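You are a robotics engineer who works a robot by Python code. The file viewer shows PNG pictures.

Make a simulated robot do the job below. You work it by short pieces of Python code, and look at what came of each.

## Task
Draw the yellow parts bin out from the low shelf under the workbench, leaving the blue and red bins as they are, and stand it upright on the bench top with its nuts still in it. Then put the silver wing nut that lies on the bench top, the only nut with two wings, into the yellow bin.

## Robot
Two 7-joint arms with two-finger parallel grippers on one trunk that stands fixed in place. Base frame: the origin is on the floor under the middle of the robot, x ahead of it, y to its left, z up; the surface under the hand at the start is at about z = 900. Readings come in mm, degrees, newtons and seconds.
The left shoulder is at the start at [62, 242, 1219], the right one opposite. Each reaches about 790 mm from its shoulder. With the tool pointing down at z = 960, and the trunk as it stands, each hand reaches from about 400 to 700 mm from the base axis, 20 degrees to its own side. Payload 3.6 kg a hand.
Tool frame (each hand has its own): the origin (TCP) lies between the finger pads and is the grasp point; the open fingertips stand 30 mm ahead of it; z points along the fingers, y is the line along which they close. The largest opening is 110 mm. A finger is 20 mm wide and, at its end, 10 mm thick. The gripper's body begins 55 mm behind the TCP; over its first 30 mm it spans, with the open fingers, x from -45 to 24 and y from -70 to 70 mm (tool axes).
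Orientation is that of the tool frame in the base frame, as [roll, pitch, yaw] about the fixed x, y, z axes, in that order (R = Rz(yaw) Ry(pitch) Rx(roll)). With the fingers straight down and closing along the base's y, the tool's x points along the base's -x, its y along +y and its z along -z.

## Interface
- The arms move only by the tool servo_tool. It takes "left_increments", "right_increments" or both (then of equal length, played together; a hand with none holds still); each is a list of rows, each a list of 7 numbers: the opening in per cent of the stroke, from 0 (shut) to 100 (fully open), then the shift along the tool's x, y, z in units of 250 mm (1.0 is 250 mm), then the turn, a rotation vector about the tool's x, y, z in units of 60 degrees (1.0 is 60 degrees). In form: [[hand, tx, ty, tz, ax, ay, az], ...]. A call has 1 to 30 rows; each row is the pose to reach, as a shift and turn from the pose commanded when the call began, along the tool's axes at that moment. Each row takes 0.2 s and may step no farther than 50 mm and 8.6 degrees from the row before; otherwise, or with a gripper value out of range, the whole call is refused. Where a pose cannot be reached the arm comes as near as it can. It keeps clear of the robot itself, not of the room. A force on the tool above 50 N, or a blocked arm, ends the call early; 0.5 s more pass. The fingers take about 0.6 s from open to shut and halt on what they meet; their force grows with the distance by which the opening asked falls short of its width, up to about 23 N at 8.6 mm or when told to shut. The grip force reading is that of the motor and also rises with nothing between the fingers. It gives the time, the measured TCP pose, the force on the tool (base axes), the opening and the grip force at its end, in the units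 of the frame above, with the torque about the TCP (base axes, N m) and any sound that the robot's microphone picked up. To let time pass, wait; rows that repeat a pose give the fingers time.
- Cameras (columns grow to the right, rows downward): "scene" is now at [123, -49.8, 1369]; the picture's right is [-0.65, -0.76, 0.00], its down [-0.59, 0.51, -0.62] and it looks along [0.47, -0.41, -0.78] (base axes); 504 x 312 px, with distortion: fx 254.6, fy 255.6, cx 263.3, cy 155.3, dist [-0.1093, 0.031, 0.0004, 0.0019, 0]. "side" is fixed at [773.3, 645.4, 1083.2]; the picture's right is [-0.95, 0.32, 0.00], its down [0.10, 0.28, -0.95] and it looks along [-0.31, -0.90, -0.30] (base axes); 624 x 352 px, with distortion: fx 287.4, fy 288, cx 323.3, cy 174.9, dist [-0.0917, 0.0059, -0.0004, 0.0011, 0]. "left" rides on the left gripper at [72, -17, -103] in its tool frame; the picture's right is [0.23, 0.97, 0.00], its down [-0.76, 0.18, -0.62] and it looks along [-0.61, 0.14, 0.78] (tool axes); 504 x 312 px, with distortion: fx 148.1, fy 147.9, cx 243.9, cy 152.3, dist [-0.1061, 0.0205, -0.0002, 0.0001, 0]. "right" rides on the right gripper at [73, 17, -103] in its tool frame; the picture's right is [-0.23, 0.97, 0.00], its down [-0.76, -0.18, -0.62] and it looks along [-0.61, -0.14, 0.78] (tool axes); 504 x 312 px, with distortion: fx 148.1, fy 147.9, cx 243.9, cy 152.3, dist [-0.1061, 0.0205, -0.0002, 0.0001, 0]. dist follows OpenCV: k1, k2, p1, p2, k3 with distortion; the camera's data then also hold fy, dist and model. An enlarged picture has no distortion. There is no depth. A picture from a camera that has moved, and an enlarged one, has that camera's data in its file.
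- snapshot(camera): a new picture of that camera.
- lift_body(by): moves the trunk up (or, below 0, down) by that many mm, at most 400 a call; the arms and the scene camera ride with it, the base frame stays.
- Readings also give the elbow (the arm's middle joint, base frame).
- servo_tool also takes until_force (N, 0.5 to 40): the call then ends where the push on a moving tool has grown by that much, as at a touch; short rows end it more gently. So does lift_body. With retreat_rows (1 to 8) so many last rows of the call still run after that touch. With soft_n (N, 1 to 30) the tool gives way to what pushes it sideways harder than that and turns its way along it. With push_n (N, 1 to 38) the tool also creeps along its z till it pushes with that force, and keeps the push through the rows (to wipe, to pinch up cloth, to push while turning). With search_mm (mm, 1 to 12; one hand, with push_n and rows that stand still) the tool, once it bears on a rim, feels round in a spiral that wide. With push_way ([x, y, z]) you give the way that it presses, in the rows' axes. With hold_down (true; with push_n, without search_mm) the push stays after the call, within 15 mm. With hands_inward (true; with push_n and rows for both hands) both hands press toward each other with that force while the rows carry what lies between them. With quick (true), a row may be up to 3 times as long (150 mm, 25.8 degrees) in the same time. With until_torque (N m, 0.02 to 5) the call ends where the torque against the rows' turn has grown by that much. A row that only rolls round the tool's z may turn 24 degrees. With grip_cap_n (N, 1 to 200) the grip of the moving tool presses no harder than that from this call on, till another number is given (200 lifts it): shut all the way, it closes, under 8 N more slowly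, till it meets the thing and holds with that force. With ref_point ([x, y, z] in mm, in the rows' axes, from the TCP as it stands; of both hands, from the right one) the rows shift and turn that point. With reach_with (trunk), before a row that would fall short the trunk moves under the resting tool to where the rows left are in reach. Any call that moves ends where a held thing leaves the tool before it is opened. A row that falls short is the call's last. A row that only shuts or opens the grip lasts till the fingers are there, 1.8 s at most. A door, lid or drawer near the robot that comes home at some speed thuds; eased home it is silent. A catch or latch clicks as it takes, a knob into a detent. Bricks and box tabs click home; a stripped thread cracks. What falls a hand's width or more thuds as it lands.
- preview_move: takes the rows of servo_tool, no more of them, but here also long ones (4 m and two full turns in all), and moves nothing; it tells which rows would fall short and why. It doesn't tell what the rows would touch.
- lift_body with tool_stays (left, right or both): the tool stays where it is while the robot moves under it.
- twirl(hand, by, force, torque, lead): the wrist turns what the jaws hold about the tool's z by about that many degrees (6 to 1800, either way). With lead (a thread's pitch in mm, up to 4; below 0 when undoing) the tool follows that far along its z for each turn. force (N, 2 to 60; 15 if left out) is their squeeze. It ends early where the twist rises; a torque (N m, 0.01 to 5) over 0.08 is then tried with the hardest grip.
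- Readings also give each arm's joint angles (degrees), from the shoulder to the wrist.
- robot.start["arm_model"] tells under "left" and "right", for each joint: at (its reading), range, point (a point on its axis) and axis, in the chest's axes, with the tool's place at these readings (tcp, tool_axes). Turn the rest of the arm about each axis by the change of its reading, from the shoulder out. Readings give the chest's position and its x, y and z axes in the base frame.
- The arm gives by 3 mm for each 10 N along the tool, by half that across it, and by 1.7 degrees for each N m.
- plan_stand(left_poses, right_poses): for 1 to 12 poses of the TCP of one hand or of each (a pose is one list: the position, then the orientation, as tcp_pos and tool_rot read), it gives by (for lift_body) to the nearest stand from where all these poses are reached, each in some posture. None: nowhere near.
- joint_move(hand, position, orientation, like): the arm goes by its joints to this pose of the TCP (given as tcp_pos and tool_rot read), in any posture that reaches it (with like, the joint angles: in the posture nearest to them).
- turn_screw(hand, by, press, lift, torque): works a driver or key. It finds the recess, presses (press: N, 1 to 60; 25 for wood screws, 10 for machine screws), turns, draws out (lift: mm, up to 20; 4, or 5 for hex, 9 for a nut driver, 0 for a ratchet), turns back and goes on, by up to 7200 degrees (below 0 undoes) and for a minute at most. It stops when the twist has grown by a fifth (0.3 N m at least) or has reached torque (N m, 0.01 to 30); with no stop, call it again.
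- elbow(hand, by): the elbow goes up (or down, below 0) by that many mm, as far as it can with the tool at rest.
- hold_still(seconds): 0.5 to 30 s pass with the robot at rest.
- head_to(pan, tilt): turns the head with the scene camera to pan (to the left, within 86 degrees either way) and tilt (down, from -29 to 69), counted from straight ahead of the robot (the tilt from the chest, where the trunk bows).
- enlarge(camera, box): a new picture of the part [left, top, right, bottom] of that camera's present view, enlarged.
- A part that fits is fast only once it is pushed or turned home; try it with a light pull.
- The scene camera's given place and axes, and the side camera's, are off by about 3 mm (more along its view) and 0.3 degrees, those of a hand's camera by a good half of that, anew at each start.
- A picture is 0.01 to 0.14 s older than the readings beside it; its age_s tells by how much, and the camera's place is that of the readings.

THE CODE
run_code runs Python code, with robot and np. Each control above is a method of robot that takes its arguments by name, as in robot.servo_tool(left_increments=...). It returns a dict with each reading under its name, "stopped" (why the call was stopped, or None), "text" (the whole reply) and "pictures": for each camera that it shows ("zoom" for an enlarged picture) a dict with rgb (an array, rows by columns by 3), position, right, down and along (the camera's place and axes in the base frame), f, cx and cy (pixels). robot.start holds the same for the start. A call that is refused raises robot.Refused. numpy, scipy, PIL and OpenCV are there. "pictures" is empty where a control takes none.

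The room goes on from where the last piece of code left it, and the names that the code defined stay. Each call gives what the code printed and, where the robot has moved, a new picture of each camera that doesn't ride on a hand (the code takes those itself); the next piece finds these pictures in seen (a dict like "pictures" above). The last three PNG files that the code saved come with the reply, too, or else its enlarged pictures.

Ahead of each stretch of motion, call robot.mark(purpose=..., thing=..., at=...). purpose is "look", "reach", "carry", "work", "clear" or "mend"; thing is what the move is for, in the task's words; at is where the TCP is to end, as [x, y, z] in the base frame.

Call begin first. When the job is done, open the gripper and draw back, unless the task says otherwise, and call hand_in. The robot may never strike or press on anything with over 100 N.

Request:
begin()

```text
The code runs in /workdir/runs/start0.
time_s: 0.0
left_tcp_pos: [348.6, -12.4, 1143.9]
left_tool_rot: [179.9, 0.0, 180.0]
left_force: [-0.3, -0.6, 0.4]
left_torque: [-0.01, 0.05, 0.01]
left_finger_gap: 109.9
left_gripper_force: 0.0
left_joint angles: [125.7, 11.4, -96.8, 108.3, 146.4, -97.1, 122.5]
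left_elbow: [336.5, 275.6, 1366.9]
right_tcp_pos: [306.3, -330.1, 1131.4]
right_tool_rot: [-179.9, 0.0, -179.9]
right_force: [-0.4, -0.5, 0.6]
right_torque: [0.01, 0.0, -0.02]
right_finger_gap: 110.2
right_gripper_force: 0.0
right_joint angles: [84.4, 79.9, -52.1, 136.5, 161.9, -140.3, 112.8]
right_elbow: [139.3, -543.4, 1220.8]
trunk travel left (down, up): [-335.0, 428.0]
chest position: [42.5, -0.1, 1221.1]
chest axes: [[0.993, 0.0, -0.1185], [0.0, 1.0, 0.0002], [0.1185, -0.0002, 0.993]]
head pan, tilt: [-40.7, 51.6]
at 0 s; pictures: scene, side
```

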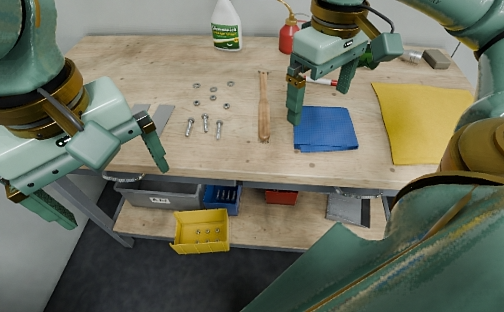

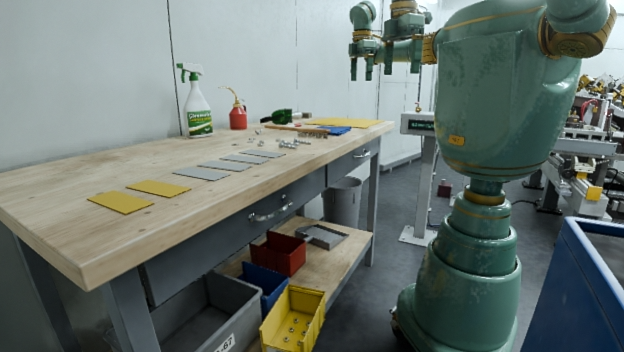

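```python
import json
print(robot.start.keys())
for k,v in robot.start.items():
    if k not in ('pictures','text'): print(k, v)
for c,p in robot.start['pictures'].items():
    print(c,{k:v for k,v in p.items() if k!='rgb'})
from PIL import Image
def save(p,name,s=1):
    im=Image.fromarray(p['rgb'])
    if s!=1: im=im.resize((int(im.width*s),int(im.height*s)),Image.LANCZOS)
    im.save(name)
r=robot.enlarge(camera='scene',box=[150,170,290,270]); zs1=r['pictures']['zoom']; save(zs1,'a.png')
print({k:v for k,v in zs1.items() if k!='rgb'}, zs1['rgb'].shape)
r=robot.enlarge(camera='side',box=[220,240,380,352]); zd1=r['pictures']['zoom']; save(zd1,'b.png')
r=robot.enlarge(camera='scene',box=[170,70,260,145]); zs2=r['pictures']['zoom']; save(zs2,'c.png')
```

```text
dict_keys(['stopped', 'text', 'time_s', 'left_tcp_pos', 'left_tool_rot', 'left_force', 'left_torque', 'left_finger_gap', 'left_gripper_force', 'left_joint angles', 'left_elbow', 'right_tcp_pos', 'right_tool_rot', 'right_force', 'right_torque', 'right_finger_gap', 'right_gripper_force', 'right_joint angles', 'right_elbow', 'trunk travel left (down, up)', 'chest position', 'chest axes', 'head pan, tilt', 'pictures', 'arm_model'])
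stopped None
time_s 0.0
left_tcp_pos [348.6, -12.4, 1143.9]
left_tool_rot [179.9, 0.0, 180.0]
left_force [-0.3, -0.6, 0.4]
left_torque [-0.01, 0.05, 0.01]
left_finger_gap 109.9
left_gripper_force 0.0
left_joint angles [125.7, 11.4, -96.8, 108.3, 146.4, -97.1, 122.5]
left_elbow [336.5, 275.6, 1366.9]
right_tcp_pos [306.3, -330.1, 1131.4]
right_tool_rot [-179.9, 0.0, -179.9]
right_force [-0.4, -0.5, 0.6]
right_torque [0.01, 0.0, -0.02]
right_finger_gap 110.2
right_gripper_force 0.0
right_joint angles [84.4, 79.9, -52.1, 136.5, 161.9, -140.3, 112.8]
right_elbow [139.3, -543.4, 1220.8]
trunk travel left (down, up) [-335.0, 428.0]
chest position [42.5, -0.1, 1221.1]
chest axes [[0.993, 0.0, -0.1185], [0.0, 1.0, 0.0002], [0.1185, -0.0002, 0.993]]
head pan, tilt [-40.7, 51.6]
arm_model {'left': {'at': [125.65, 11.35, -96.84, 108.26, 146.39, -97.08, 122.53], 'range': [[-66.0, 170.0], [-23.0, 147.0], [-147.0, 147.0], [2.0, 144.0], [-164.0, 164.0], [-164.0, 164.0], [-172.0, 172.0]], 'point': [[19.5, 173.9, 0.2], [19.5, 241.9, 0.2], [94.0, 260.4, 53.7], [274.6, 275.0, 179.1], [295.7, 180.7, 180.1], [289.3, -12.5, 148.2], [295.8, -12.5, 93.6]], 'axis': [[0.0, -1.0, 0.0002], [-0.5832, 0.0002, 0.8123], [-0.7964, -0.197, -0.5718], [0.56, 0.1166, -0.8202], [0.0328, 0.9861, 0.1626], [-0.7843, 0.4657, 0.41], [-0.1186, 0.0003, 0.9929]], 'slides': [False, False, False, False, False, False, False], 'tcp': [311.8, -12.5, -40.4], 'tool_axes': [[-0.993, 0.0, -0.1186], [0.0, 1.0, -0.0003], [0.1186, -0.0003, -0.9929]]}, 'right': {'at': [84.43, 79.93, -52.12, 136.46, 161.85, -140.26, 112.82], 'range': [[-66.0, 170.0], [-23.0, 147.0], [-147.0, 147.0], [2.0, 144.0], [-164.0, 164.0], [-164.0, 164.0], [-172.0, 172.0]], 'point': [[19.5, -173.5, 0.2], [19.5, -241.5, 0.3], [35.7, -333.6, -1.3], [98.0, -544.7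, 10.7], [160.4, -487.0, 56.8], [248.0, -328.6, 131.5], [254.6, -328.7, 76.9]], 'axis': [[0.0, -1.0, 0.0002], [-0.0967, -0.0002, -0.9953], [0.1739, -0.9846, -0.0167], [-0.5254, -0.1072, 0.8441], [0.4476, 0.8088, 0.3813], [0.8514, 0.3368, -0.4021], [0.1191, -0.0014, -0.9929]], 'slides': [False, False, False, False, False, False, False], 'tcp': [270.6, -328.8, -57.2], 'tool_axes': [[-0.9929, -0.0022, -0.1191], [-0.002, 1.0, -0.0017], [0.1191, -0.0014, -0.9929]]}}
scene {'position': array([ 123. ,  -49.8, 1369. ]), 'right': array([-6.523e-01, -7.579e-01,  1.000e-04]), 'down': array([-0.594 ,  0.5111, -0.6213]), 'along': array([ 0.4708, -0.4053, -0.7836]), 'f': 254.6, 'cx': 263.3, 'cy': 155.3, 'fy': 255.6, 'dist': array([-0.1093,  0.031 ,  0.0004,  0.0019,  0.    ]), 'model': 'radial', 'age_s': 0.087}
right {'position': array([ 232.7, -312.9, 1236.4]), 'right': array([2.272e-01, 9.738e-01, 1.000e-04]), 'down': array([ 0.7609, -0.1776,  0.6241]), 'along': array([ 0.6079, -0.1417, -0.7813]), 'f': 148.1, 'cx': 243.9, 'cy': 152.3, 'fy': 147.9, 'dist': array([-1.061e-01,  2.050e-02, -2.000e-04,  1.000e-04,  0.000e+00]), 'model': 'radial', 'age_s': 0.08}
left {'position': array([ 276.6,  -29.7, 1245.9]), 'right': array([-2.280e-01,  9.736e-01,  9.000e-04]), 'down': array([0.7623, 0.178 , 0.6223]), 'along': array([ 0.6056,  0.1426, -0.7829]), 'f': 148.1, 'cx': 243.9, 'cy': 152.3, 'fy': 147.9, 'dist': array([-1.061e-01,  2.050e-02, -2.000e-04,  1.000e-04,  0.000e+00]), 'model': 'radial', 'age_s': 0.089}
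side {'position': array([ 773.3,  645.4, 1083.2]), 'right': array([-0.9468,  0.3217,  0.    ]), 'down': array([ 0.0962,  0.2831, -0.9542]), 'along': array([-0.307 , -0.9035, -0.299 ]), 'f': 287.4, 'cx': 323.3, 'cy': 174.9, 'fy': 288.0, 'dist': array([-0.0917,  0.0059, -0.0004,  0.0011,  0.    ]), 'model': 'radial', 'age_s': 0.102}
{'position': array([ 123. ,  -49.8, 1369. ]), 'right': array([-6.523e-01, -7.579e-01,  1.000e-04]), 'down': array([-0.594 ,  0.5111, -0.6213]), 'along': array([ 0.4708, -0.4053, -0.7836]), 'f': 760.2, 'cx': 388.5, 'cy': -44.0, 'age_s': 0.087} (313, 504, 3)
at 0 s; pictures: a.png, b.png, c.png
```

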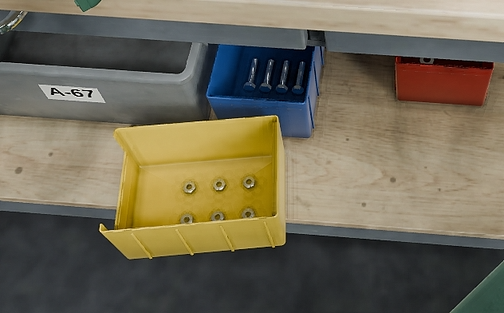

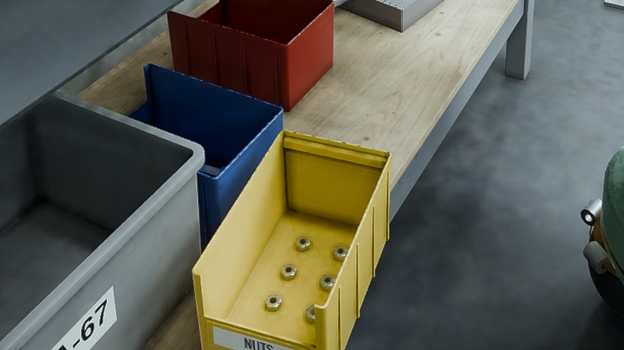

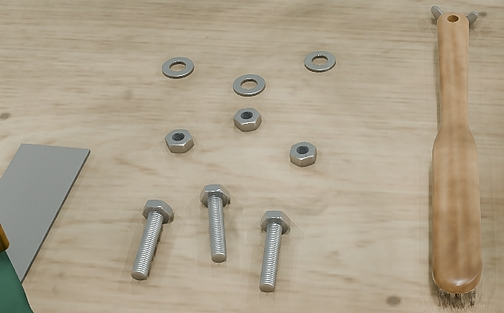

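```python
r=robot.enlarge(camera='scene',box=[235,55,295,95]); zs3=r['pictures']['zoom']; save(zs3,'a.png',1.5)
r=robot.enlarge(camera='side',box=[230,110,340,172]); zd2=r['pictures']['zoom']; save(zd2,'b.png',1.5)
L0=robot.snapshot(camera='left')['pictures']['left']; R0=robot.snapshot(camera='right')['pictures']['right']
im=Image.fromarray(np.vstack([L0['rgb'],R0['rgb']])); im=im.resize((1008,1248),Image.LANCZOS); im.save('c.png')
```

```text
at 0 s; pictures: a.png, b.png, c.png
```

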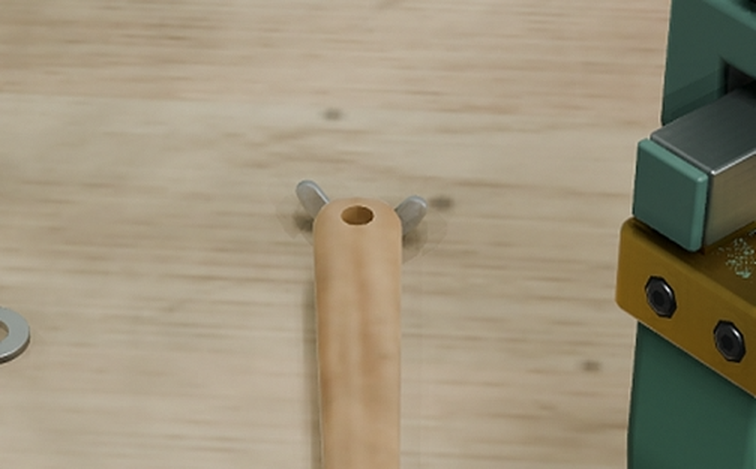

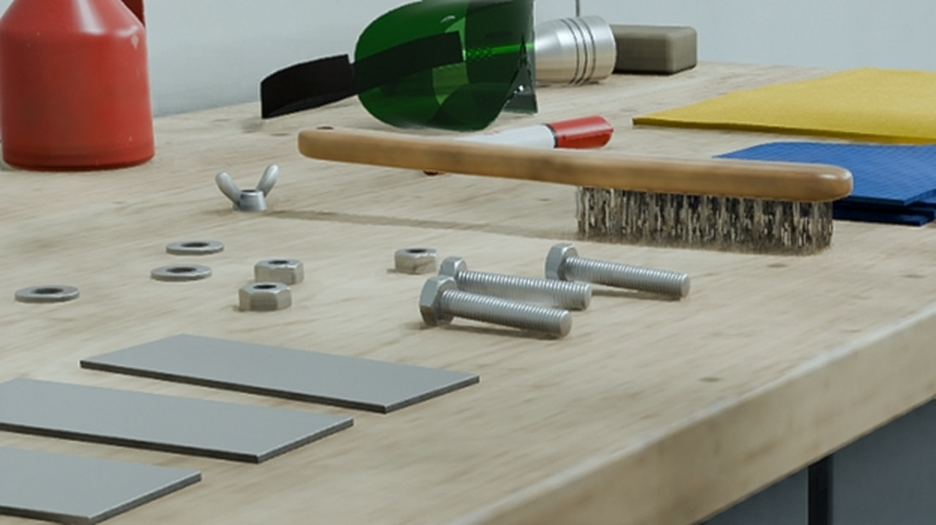

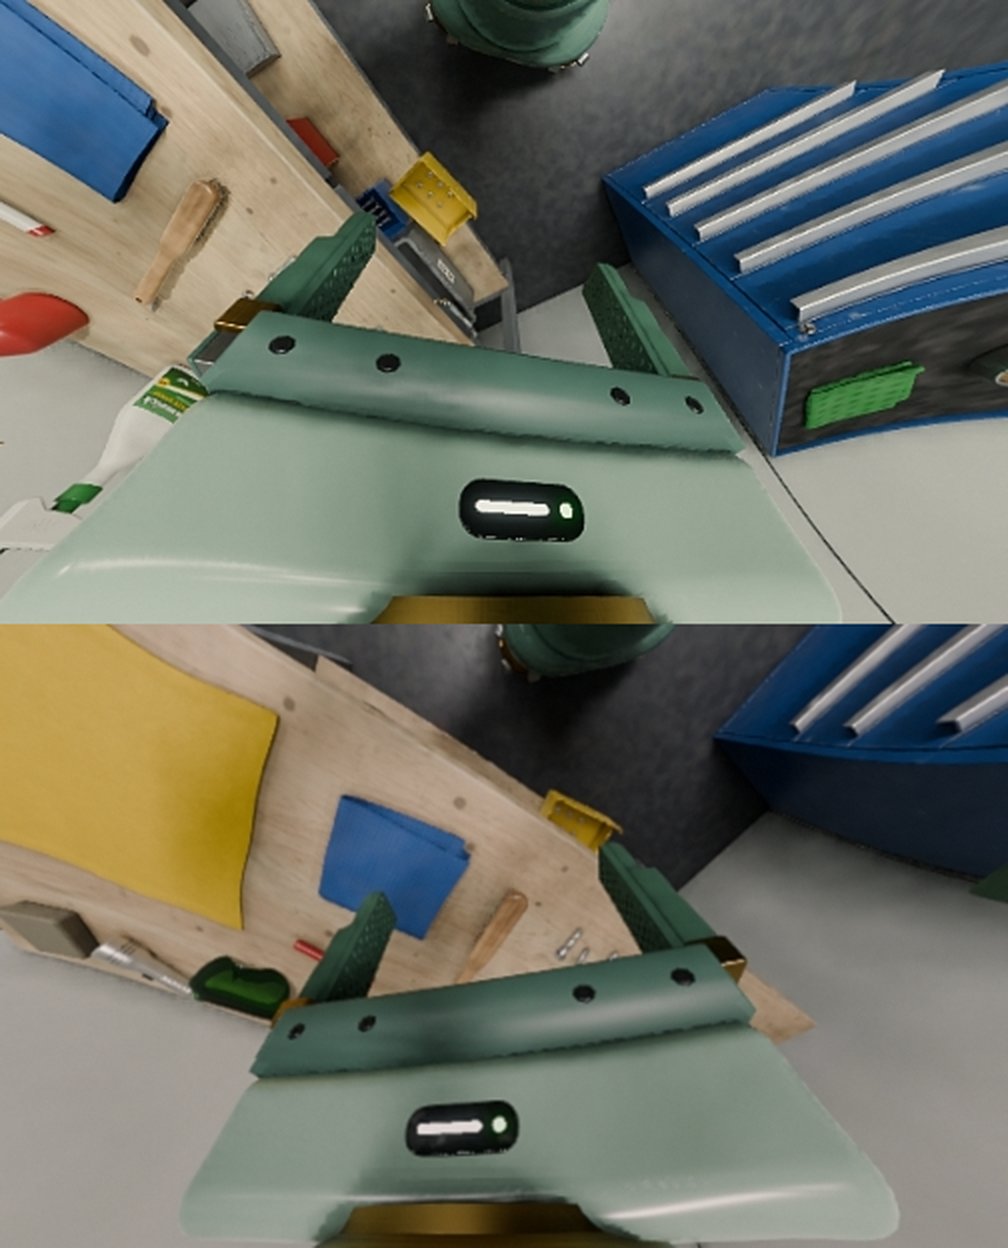

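```python
import cv2
from scipy.spatial.transform import Rotation as Rot
np.set_printoptions(precision=1,suppress=True)
def ray(p,u,v):
    f=p['f']; fy=p.get('fy',f)
    if p.get('dist') is not None:
        K=np.array([[f,0,p['cx']],[0,fy,p['cy']],[0,0,1]])
        xy=cv2.undistortPointsIter(np.array([[[u,v]]],float),K,np.array(p['dist'],float),None,None,(cv2.TERM_CRITERIA_COUNT|cv2.TERM_CRITERIA_EPS,100,1e-9))[0,0]
    else: xy=((u-p['cx'])/f,(v-p['cy'])/fy)
    d=np.array(p['along'])+xy[0]*np.array(p['right'])+xy[1]*np.array(p['down'])
    return np.array(p['position'],float),d/np.linalg.norm(d)
def onz(p,u,v,z):
    o,d=ray(p,u,v); return o+d*(z-o[2])/d[2]
def tri(*obs):
    A=np.zeros((3,3));b=np.zeros(3);rs=[]
    for p,u,v in obs:
        o,d=ray(p,u,v);M=np.eye(3)-np.outer(d,d);A+=M;b+=M@o;rs.append((o,M))
    x=np.linalg.solve(A,b)
    return x,[round(float(np.linalg.norm(M@(x-o))),1) for o,M in rs]
def proj(p,X):
    X=np.array(X,float)-p['position']; z=X@p['along']; x=X@p['right']/z; y=X@p['down']/z
    if p.get('dist') is not None:
        k1,k2,p1,p2,k3=p['dist']; r2=x*x+y*y; k=1+k1*r2+k2*r2*r2+k3*r2**3
        x,y=x*k+2*p1*x*y+p2*(r2+2*x*x), y*k+p1*(r2+2*y*y)+2*p2*x*y
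    return np.array([p['cx']+p['f']*x,p['cy']+p.get('fy',p['f'])*y])
S0=robot.start['pictures']['scene']; D0=robot.start['pictures']['side']
r=robot.enlarge(camera='scene',box=[160,200,244,258]); zs4=r['pictures']['zoom']; save(zs4,'a.png',2)
r=robot.enlarge(camera='side',box=[235,275,345,352]); zd4=r['pictures']['zoom']; save(zd4,'b.png',2)
r=robot.enlarge(camera='left',box=[170,66,260,130]); zl4=r['pictures']['zoom']; save(zl4,'c.png',2)
print(zs4['rgb'].shape,zd4['rgb'].shape,zl4['rgb'].shape)
```

```text
(313, 504, 3) (350, 624, 3) (313, 504, 3)
at 0 s; pictures: a.png, b.png, c.png
```

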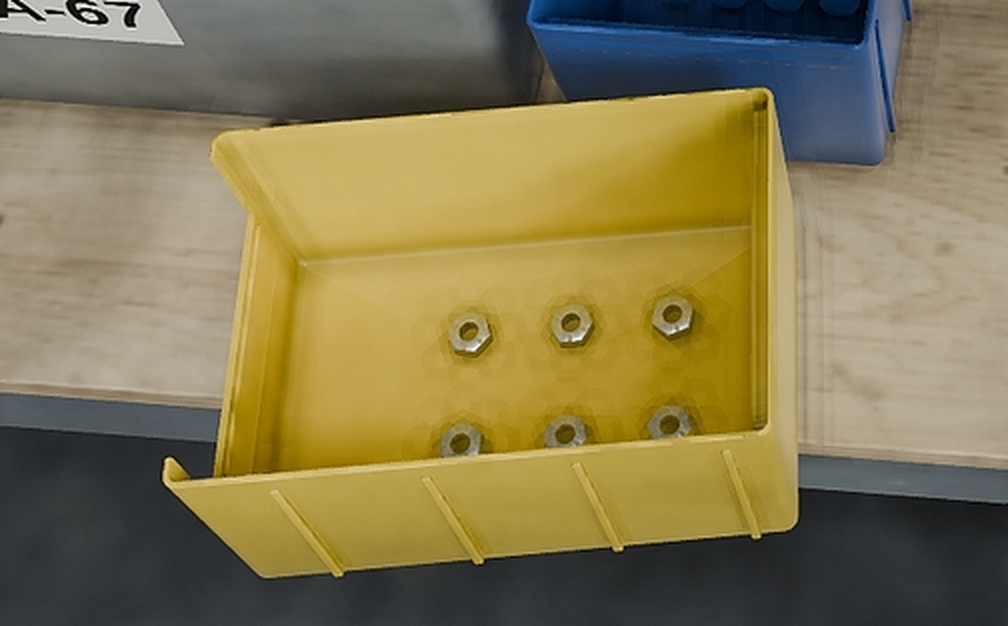

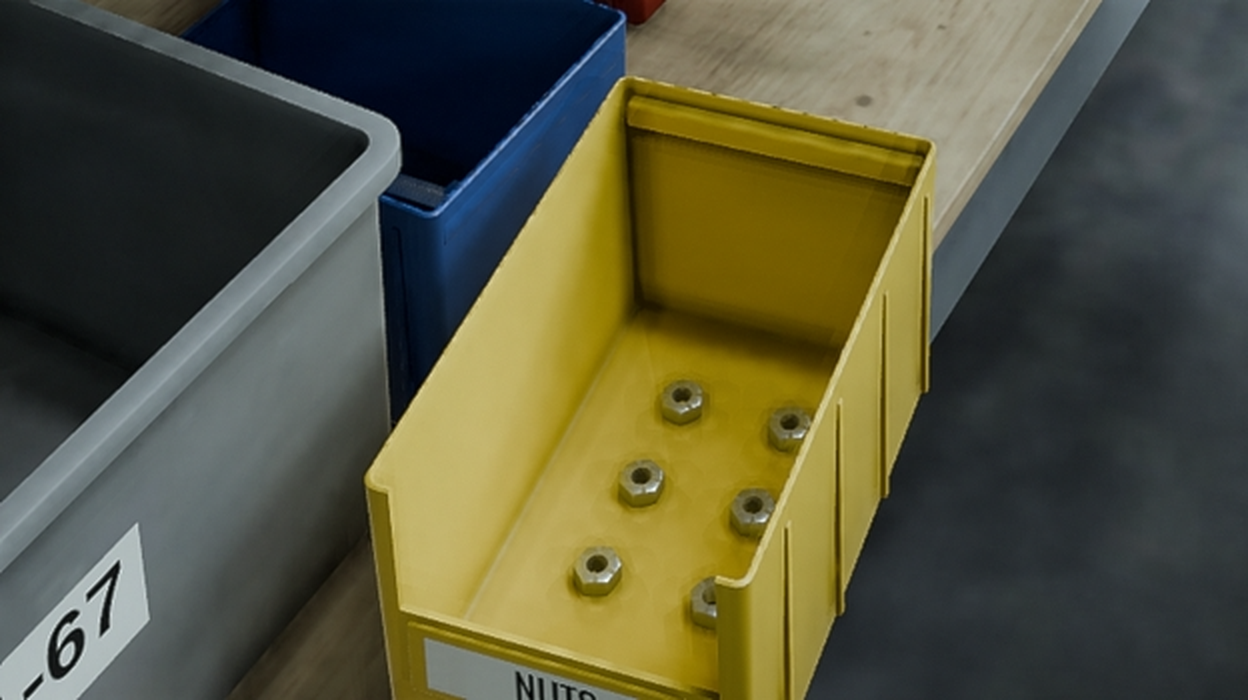

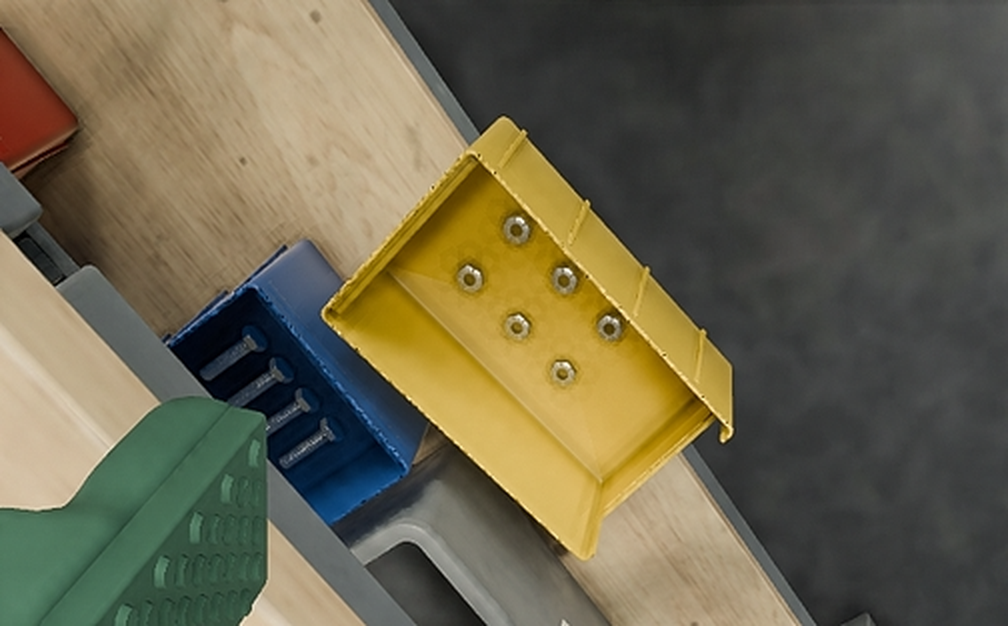

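```python
def q(p,u,v,s=2): return (p,(u+.5)/s-.5,(v+.5)/s-.5)
pts={'A':((768,89),(626,78),(324,313)),'B':((773,432),(933,143),(470,150)),'C':((214,137),(367,478),(590,559)),'D':((164,478),(746,585),(733,432)),
'n1':((470,332),(597,566),(563,373)),'n2':((571,324),(641,477),(517,326)),'n3':((673,315),(682,396),(469,277)),
'n6':((670,422),(789,422),(516,229)),'Bbot':((797,528),(930,385),(505,117))}
P={}
for k,(a,b,c) in pts.items():
    x,e=tri(q(zs4,*a),q(zd4,*b),q(zl4,*c)); P[k]=x; print(k,x,e, tri(q(zs4,*a),q(zd4,*b)))
for a,b in ['AB','CD','AC','BD']:
    d=P[b]-P[a]; print(a,b,np.linalg.norm(d),np.degrees(np.arctan2(d[1],d[0])))
# wing nut
print('wing L',tri(q(zs3,308,190,1.5),q(zd2,224,180,1.5)))
print('wing R',tri(q(zs3,417,205,1.5),q(zd2,272,172,1.5)))
print('hole',tri(q(zs3,357,214,1.5),q(zd2,325,128,1.5)))
print('washer',tri((zs2,178,67),q(zd2,47,292,1.5)),tri((zs2,250,85),q(zd2,181,272,1.5)),tri((zs2,320,61),q(zd2,195,246,1.5)))
save(S0,'a.png',3); save(D0,'b.png',2.5)
```

```text
A [ 608.5 -254.1  366.5] [0.7, 2.3, 2.5] (array([ 607.4, -254.2,  365.7]), [1.1, 1.1])
B [ 490.2 -171.   364.3] [1.8, 1.9, 3.5] (array([ 488.5, -171.3,  363.2]), [0.3, 0.3])
C [742.5 -64.7 368.5] [2.7, 0.3, 2.8] (array([742. , -66.6, 366.3]), [0.7, 0.7])
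D [625.7  18.4 366.7] [1.9, 3.1, 2.8] (array([624.5,  17.8, 365.2]), [2.0, 2.0])
n1 [ 655.5 -108.5  251.6] [2.0, 1.6, 3.3] (array([ 654.1, -109.1,  249.9]), [0.2, 0.2])
n2 [ 629.  -145.2  251.9] [1.7, 1.3, 2.9] (array([ 627.7, -145.2,  250.9]), [0.1, 0.1])
n3 [ 602.5 -182.2  251.7] [1.4, 1.5, 2.8] (array([ 601.3, -181.8,  251. ]), [0.1, 0.1])
n6 [ 562.4 -153.2  252.3] [0.8, 2.0, 2.4] (array([ 561.3, -153.2,  251.6]), [0.9, 0.9])
Bbot [ 494.7 -169.2  237.1] [1.3, 4.6, 4.6] (array([ 492.5, -169. ,  236. ]), [2.5, 2.5])
A B 144.57612110754363 144.9072589173399
C D 143.37214441486566 144.56581150763694
A C 232.0304570180946 54.722810820383835
B D 232.8946064795698 54.427685386148376
wing L (array([ 664.3, -496.7,  912.5]), [0.9, 0.9])
wing R (array([ 639.9, -515.2,  912.3]), [1.1, 1.1])
hole (array([ 619.2, -475.7,  937. ]), [1.2, 1.2])
washer (array([ 750.8, -317.2,  898.4]), [2.0, 2.0]) (array([ 697.7, -346.2,  897.9]), [1.8, 1.8]) (array([ 686.9, -402.1,  898.4]), [1.7, 1.7])
at 0 s; pictures: a.png, b.png
```

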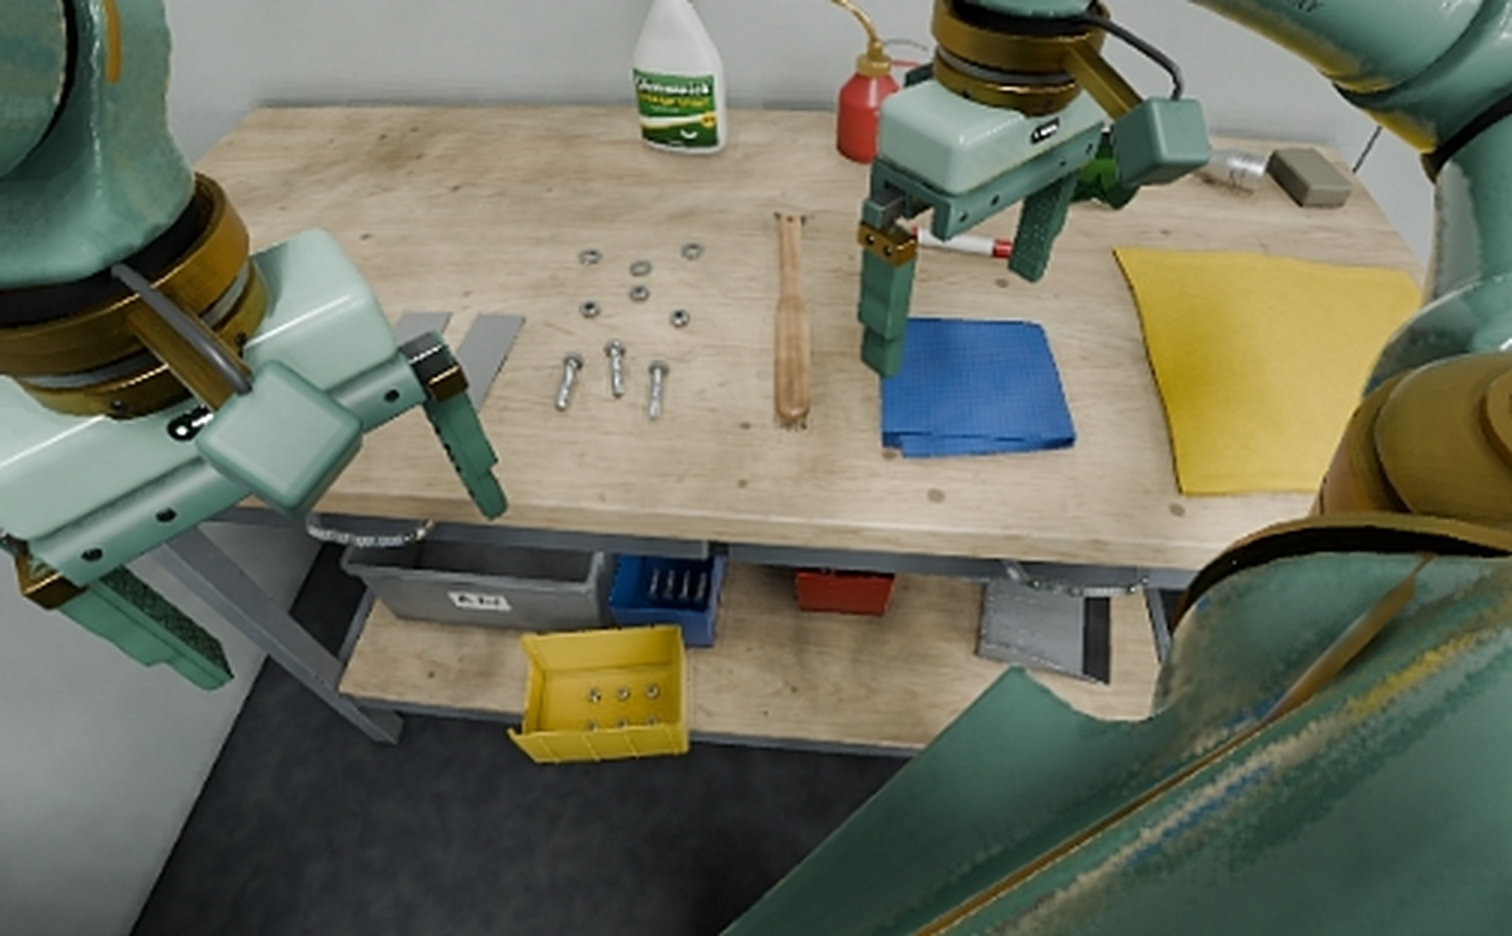

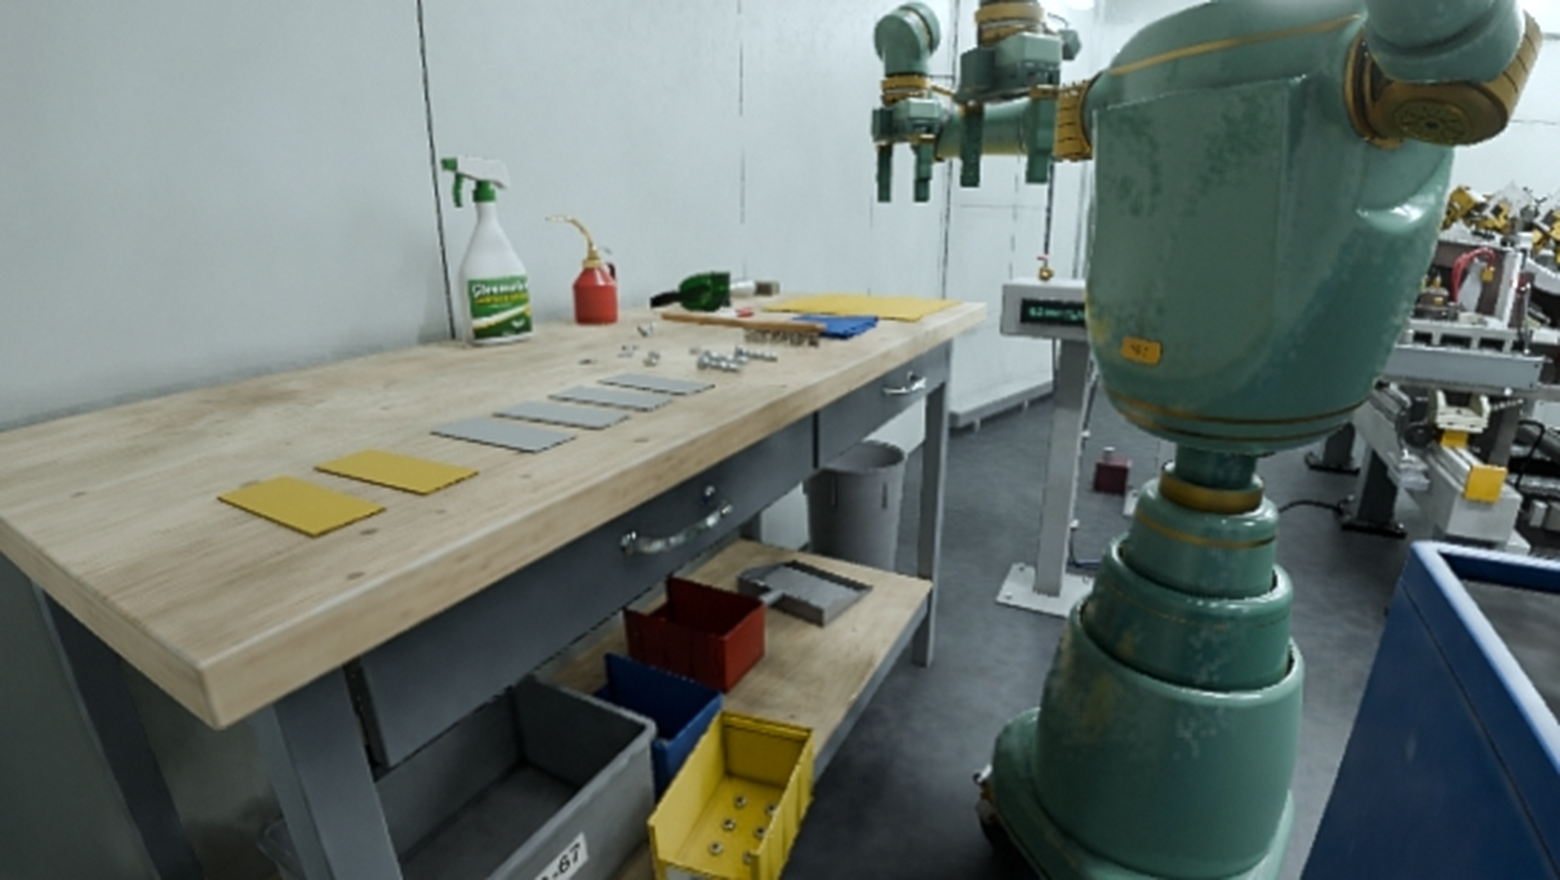

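```python
for uv in [(330,495),(700,513),(1190,545),(260,106),(1300,145)]:
    print('scene',uv,onz(*q(S0,*uv,3),898))
for uv in [(205,665),(600,473),(985,303),(0,512)]:
    print('side',uv,onz(*q(D0,*uv,2.5),898))
print('handleL a',tri(q(S0,312,522,3),q(D0,628,543,2.5)))
print('handleL b',tri(q(S0,428,528,3),q(D0,725,510,2.5)))
print('handleR a',tri(q(S0,1005,568,3),q(D0,886,391,2.5)))
print('handleR b',tri(q(S0,1145,580,3),q(D0,922,381,2.5)))
print('gap bottom',tri(q(S0,716,558,3),q(D0,815,470,2.5)))
print('shelf edge',[onz(*q(S0,*uv,3),240) for uv in [(340,693),(700,728),(920,745)]],[onz(*q(D0,*uv,2.5),240) for uv in [(930,583),(820,745)]])
print('blue corner',tri(q(zs4,530,22),q(zd4,435,212),q(zl4,408,472)), tri(q(zs4,868,45),q(zd4,622,15),q(zl4,252,284)))
print('grey corner',tri((zs1,196,72),q(zd4,398,155)))
for n,uv in {'spray':(680,148),'oil':(865,158),'brushL':(793,425),'cloth1':(885,445),'cloth2':(1073,443),'cloth3':(910,320),'pen':(918,240),'plate1':(524,318),'plate1b':(478,315),'bolt1':(562,408),'bolt3':(655,416),'bolt3h':(658,370),'nut3':(680,320),'nut1':(590,312)}.items():
    print(n,onz(*q(S0,*uv,3),899))
for n,uv in {'p1':(598,381),'p1b':(715,386),'p1c':(690,394),'p3':(495,413),'p3b':(630,414),'p4':(432,432),'p4b':(577,437),'p4c':(533,452),'y1':(315,468),'y1b':(478,472),'y2':(219,498),'y2b':(385,510),'y2c':(315,537)}.items():
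    print(n,onz(*q(D0,*uv,2.5),899))
```

```text
scene (330, 495) [624.3   3.7 898. ]
scene (700, 513) [ 417.2 -212.8  898. ]
scene (1190, 545) [ 155.4 -470.9  898. ]
scene (260, 106) [1392.3 -146.1  898. ]
scene (1300, 145) [  378.8 -1137.7   898. ]
side (205, 665) [949.4 320.6 898. ]
side (600, 473) [760.3 118.4 898. ]
side (985, 303) [ -99.  -724.3  898. ]
side (0, 512) [1200.    67.4  898. ]
handleL a (array([732. ,  38.6, 791.8]), [11.0, 11.0])
handleL b (array([635.1, -43.7, 787.8]), [3.3, 3.3])
handleR a (array([ 267.1, -421.8,  794. ]), [7.6, 7.6])
handleR b (array([ 168.5, -499.8,  792.3]), [2.2, 2.2])
gap bottom (array([ 462.1, -246.9,  740.9]), [0.9, 0.9])
shelf edge [array([923.5, 208.5, 240. ]), array([ 512.7, -204.8,  240. ]), array([ 279.1, -436.6,  240. ])] [array([   6.3, -710.3,  240. ]), array([ 442.5, -271.8,  240. ])]
blue corner (array([ 702.4, -194.6,  368.5]), [2.5, 2.4, 4.6]) (array([ 600.1, -299.6,  364.9]), [2.1, 1.4, 3.5])
grey corner (array([ 717.4, -195.8,  402.8]), [5.3, 5.3])
spray [ 865.4 -511.1  899. ]
oil [ 701.3 -663.1  899. ]
brushL [ 437.4 -322.7  899. ]
cloth1 [ 373.  -364.9  899. ]
cloth2 [ 274.1 -483.6  899. ]
cloth3 [ 465.  -490.7  899. ]
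pen [ 547.  -589.4  899. ]
plate1 [ 707.  -217.9  899. ]
plate1b [ 741.7 -186.1  899. ]
bolt1 [ 579.9 -187.3  899. ]
bolt3 [ 520.1 -242.2  899. ]
bolt3h [ 563.6 -275.   899. ]
nut3 [ 605.1 -328.1  899. ]
nut1 [ 671.8 -270.2  899. ]
p1 [ 745.2 -199.1  899. ]
p1b [ 621.3 -128.6  899. ]
p1c [ 654.2 -100.8  899. ]
p3 [850.8 -88.4 899. ]
p3b [723.1 -40.1 899. ]
p4 [902.  -38.1 899. ]
p4b [774.5  21.2 899. ]
p4c [810.5  52.4 899. ]
y1 [979.5  38.4 899. ]
y1b [849.9  89.6 899. ]
y2 [1031.4   89.   899. ]
y2b [904.2 149.8 899. ]
y2c [938.7 184.  899. ]
at 0 s; pictures: none, as the robot has not moved
```

```python
U=np.array([.708,.706,0]);V=np.array([.706,-.708,0]);Z=np.array([0,0,1.])
def uv(p): p=np.array(p,float); return np.array([p@U,p@V,p[2]])
def xy(u,v,z): return u*U+v*V+z*Z
def Rm(rpy): return Rot.from_euler('xyz',rpy,degrees=True).as_matrix()
def rpy(R): return Rot.from_matrix(R).as_euler('xyz',degrees=True)
def frame(z,y):
    z=np.array(z,float);z/=np.linalg.norm(z);y=np.array(y,float);y=y-z*(y@z);y/=np.linalg.norm(y);return np.column_stack([np.cross(y,z),y,z])
def pose(p,R): return [float(a) for a in list(p)+list(rpy(R))]
def dirv(a): return np.array([np.cos(np.radians(a)),np.sin(np.radians(a)),0])
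eL=dirv(54.6); eW=dirv(144.6)
g=(P['B']+P['D'])/2; g[2]=350
print(g,uv(g))
for sgn in (1,-1):
  for tilt in (0,20,40):
    R=frame(-Z*np.cos(np.radians(tilt))+eL*np.sin(np.radians(tilt)),sgn*eW)
    for h in ('left','right'):
        r=robot.plan_stand(**{h+'_poses':[pose(g,R)]}); print(sgn,tilt,h,r['text'])
print(r.keys())
```

```text
[558.  -76.3 350. ] [341.2 447.9 350. ]
1 0 left by: None
1 0 right by: -300.0
1 20 left by: None
1 20 right by: -300.0
1 40 left by: None
1 40 right by: -300.0
-1 0 left by: None
-1 0 right by: -300.0
-1 20 left by: None
-1 20 right by: -300.0
-1 40 left by: None
-1 40 right by: -300.0
dict_keys(['stopped', 'text', 'by', 'pictures'])
at 0 s; pictures: scene, side
```

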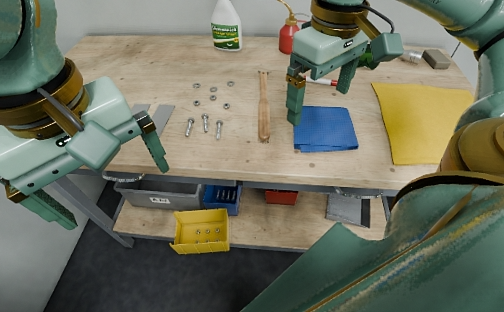

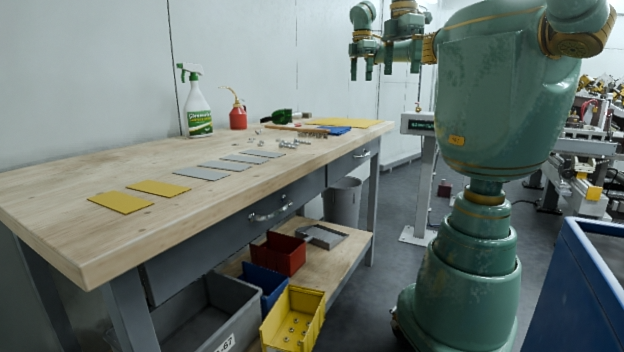

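```python
import time
t=time.time()
Rd=Rm([180,0,180])
for x in (100,300,500,700):
    out=[]
    for z in (150,200,250,300,350,400,450,500,600,700):
        r=robot.plan_stand(left_poses=[pose([x,242,z],Rd)]); out.append((z,r['by']))
    print(x,out,time.time()-t)
```

```text
100 [(150, None), (200, None), (250, None), (300, -300.0), (350, -200.0), (400, -200.0), (450, -100.0), (500, -100.0), (600, 0.0), (700, 0.0)] 1.3277087211608887
300 [(150, None), (200, -300.0), (250, -300.0), (300, -300.0), (350, -300.0), (400, -200.0), (450, -200.0), (500, -100.0), (600, -100.0), (700, 0.0)] 2.6191565990448
500 [(150, None), (200, None), (250, -300.0), (300, -300.0), (350, -300.0), (400, -300.0), (450, -300.0), (500, -200.0), (600, -200.0), (700, -100.0)] 3.914762496948242
700 [(150, None), (200, None), (250, None), (300, None), (350, None), (400, None), (450, None), (500, -300.0), (600, -300.0), (700, -300.0)] 5.189474821090698
at 0 s; pictures: scene, side
```

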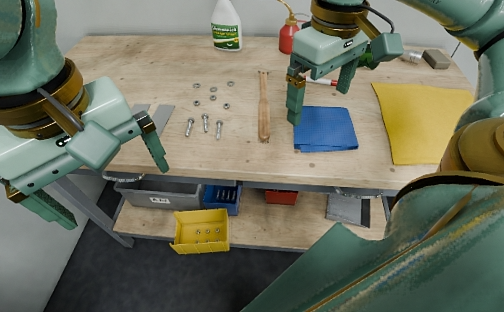

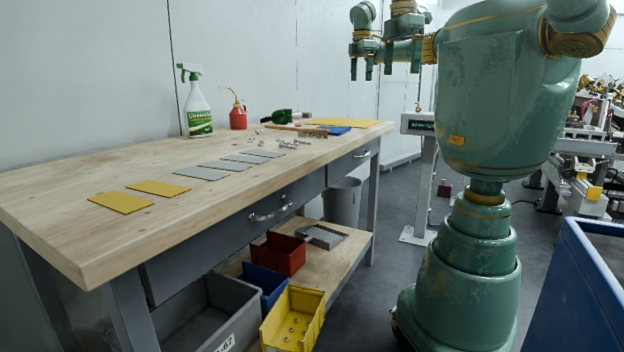

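```python
def by_at(p,R=Rd,h='left'):
    b=robot.plan_stand(**{h+'_poses':[pose(p,R)]})['by']
    return -999 if b is None else b
t=time.time()
bound={}
for lev in (-300,-200):
    bound[lev]=[]
    for x in (100,300,450,600):
        lo,hi=100,900
        for i in range(8):
            m=(lo+hi)/2
            if by_at([x,242,m])>=lev: hi=m
            else: lo=m
        bound[lev].append((x,hi))
    print(lev,bound[lev],time.time()-t)
from scipy.optimize import least_squares
for lev,b in bound.items():
    b=np.array(b)
    s=least_squares(lambda c:np.hypot(b[:,0]-c[0],b[:,1]+190-c[1])-c[2],[200,900,600]); print(lev,s.x,s.fun)
```

```text
-300 [(100, 293.75), (300, 162.5), (450, 215.625), (600, 328.125)] 4.1120524406433105
-200 [(100, 340.625), (300, 365.625), (450, 453.125), (600, 668.75)] 8.33941102027893
-300 [333.2 662.8 298. ] [ -4.   14.1 -15.6   5.5]
-200 [ 137.2 1018.1  489.2] [-0.4  1.  -0.9  0.2]
at 0 s; pictures: scene, side
```

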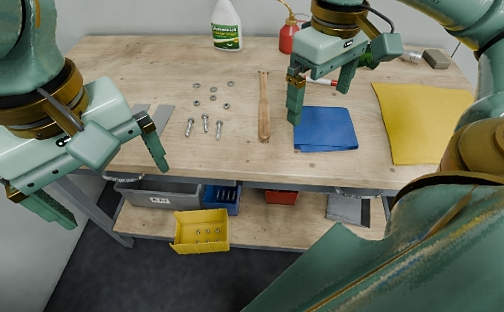

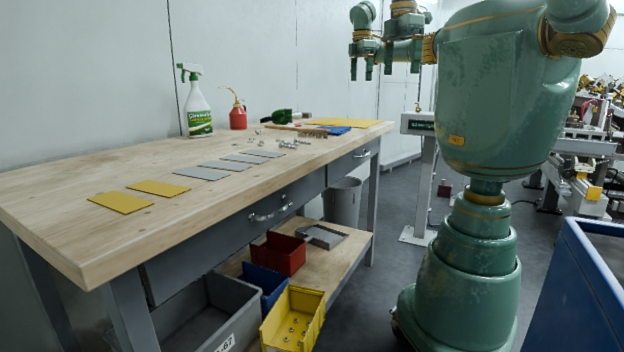

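```python
def projN(p,X):
    X=X-p['position']; z=X@p['along']; x=X@p['right']/z; y=X@p['down']/z
    r2=x*x+y*y
    if p.get('dist') is not None:
        k1,k2,p1,p2,k3=p['dist']; k=1+k1*r2+k2*r2*r2+k3*r2**3
        x,y=x*k+2*p1*x*y+p2*(r2+2*x*x), y*k+p1*(r2+2*y*y)+2*p2*x*y
    a=p['cx']+p['f']*x; b=p['cy']+p.get('fy',p['f'])*y
    bad=(z<=0)|(r2>5); a[bad]=-9;b[bad]=-9
    return a,b
def ortho(ps,z,u0=920,u1=-600,v0=1120,v1=400,s=1.0):
    us=np.arange(u0,u1,-1/s); vs=np.arange(v0,v1,-1/s)
    uu,vv=np.meshgrid(us,vs); X=uu[...,None]*U+vv[...,None]*V+z*Z
    out=np.zeros(uu.shape+(3,),np.uint8)
    for p in ps:
        a,b=projN(p,X); im=cv2.remap(p['rgb'],a.astype(np.float32),b.astype(np.float32),cv2.INTER_CUBIC)
        m=(a>1)&(b>1)&(a<p['rgb'].shape[1]-2)&(b<p['rgb'].shape[0]-2); out[m]=im[m]
    out=np.ascontiguousarray(out)
    for u in range(-600,1000,100):
        x=int((u0-u)*s); cv2.line(out,(x,0),(x,out.shape[0]),(0,0,255),1); cv2.putText(out,str(u),(x+2,12),0,.45,(255,0,0),1)
    for v in range(0,1200,100):
        y=int((v0-v)*s); cv2.line(out,(0,y),(out.shape[1],y),(0,0,255),1); cv2.putText(out,str(v),(2,y-2),0,.45,(255,0,0),1)
    return out
zz=[robot.enlarge(camera='scene',box=b)['pictures']['zoom'] for b in ([60,20,260,145],[220,20,420,145],[330,30,504,138],[60,90,260,215],[220,90,420,215])]
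Image.fromarray(ortho([S0]+zz,899)).save('a.png')
zd=[robot.enlarge(camera='side',box=b)['pictures']['zoom'] for b in ([0,100,260,250],[180,90,400,215])]
Image.fromarray(ortho([D0]+zd,899)).save('b.png')
Image.fromarray(ortho([R0],899)).save('c.png')
```

```text
at 0 s; pictures: a.png, b.png, c.png
```

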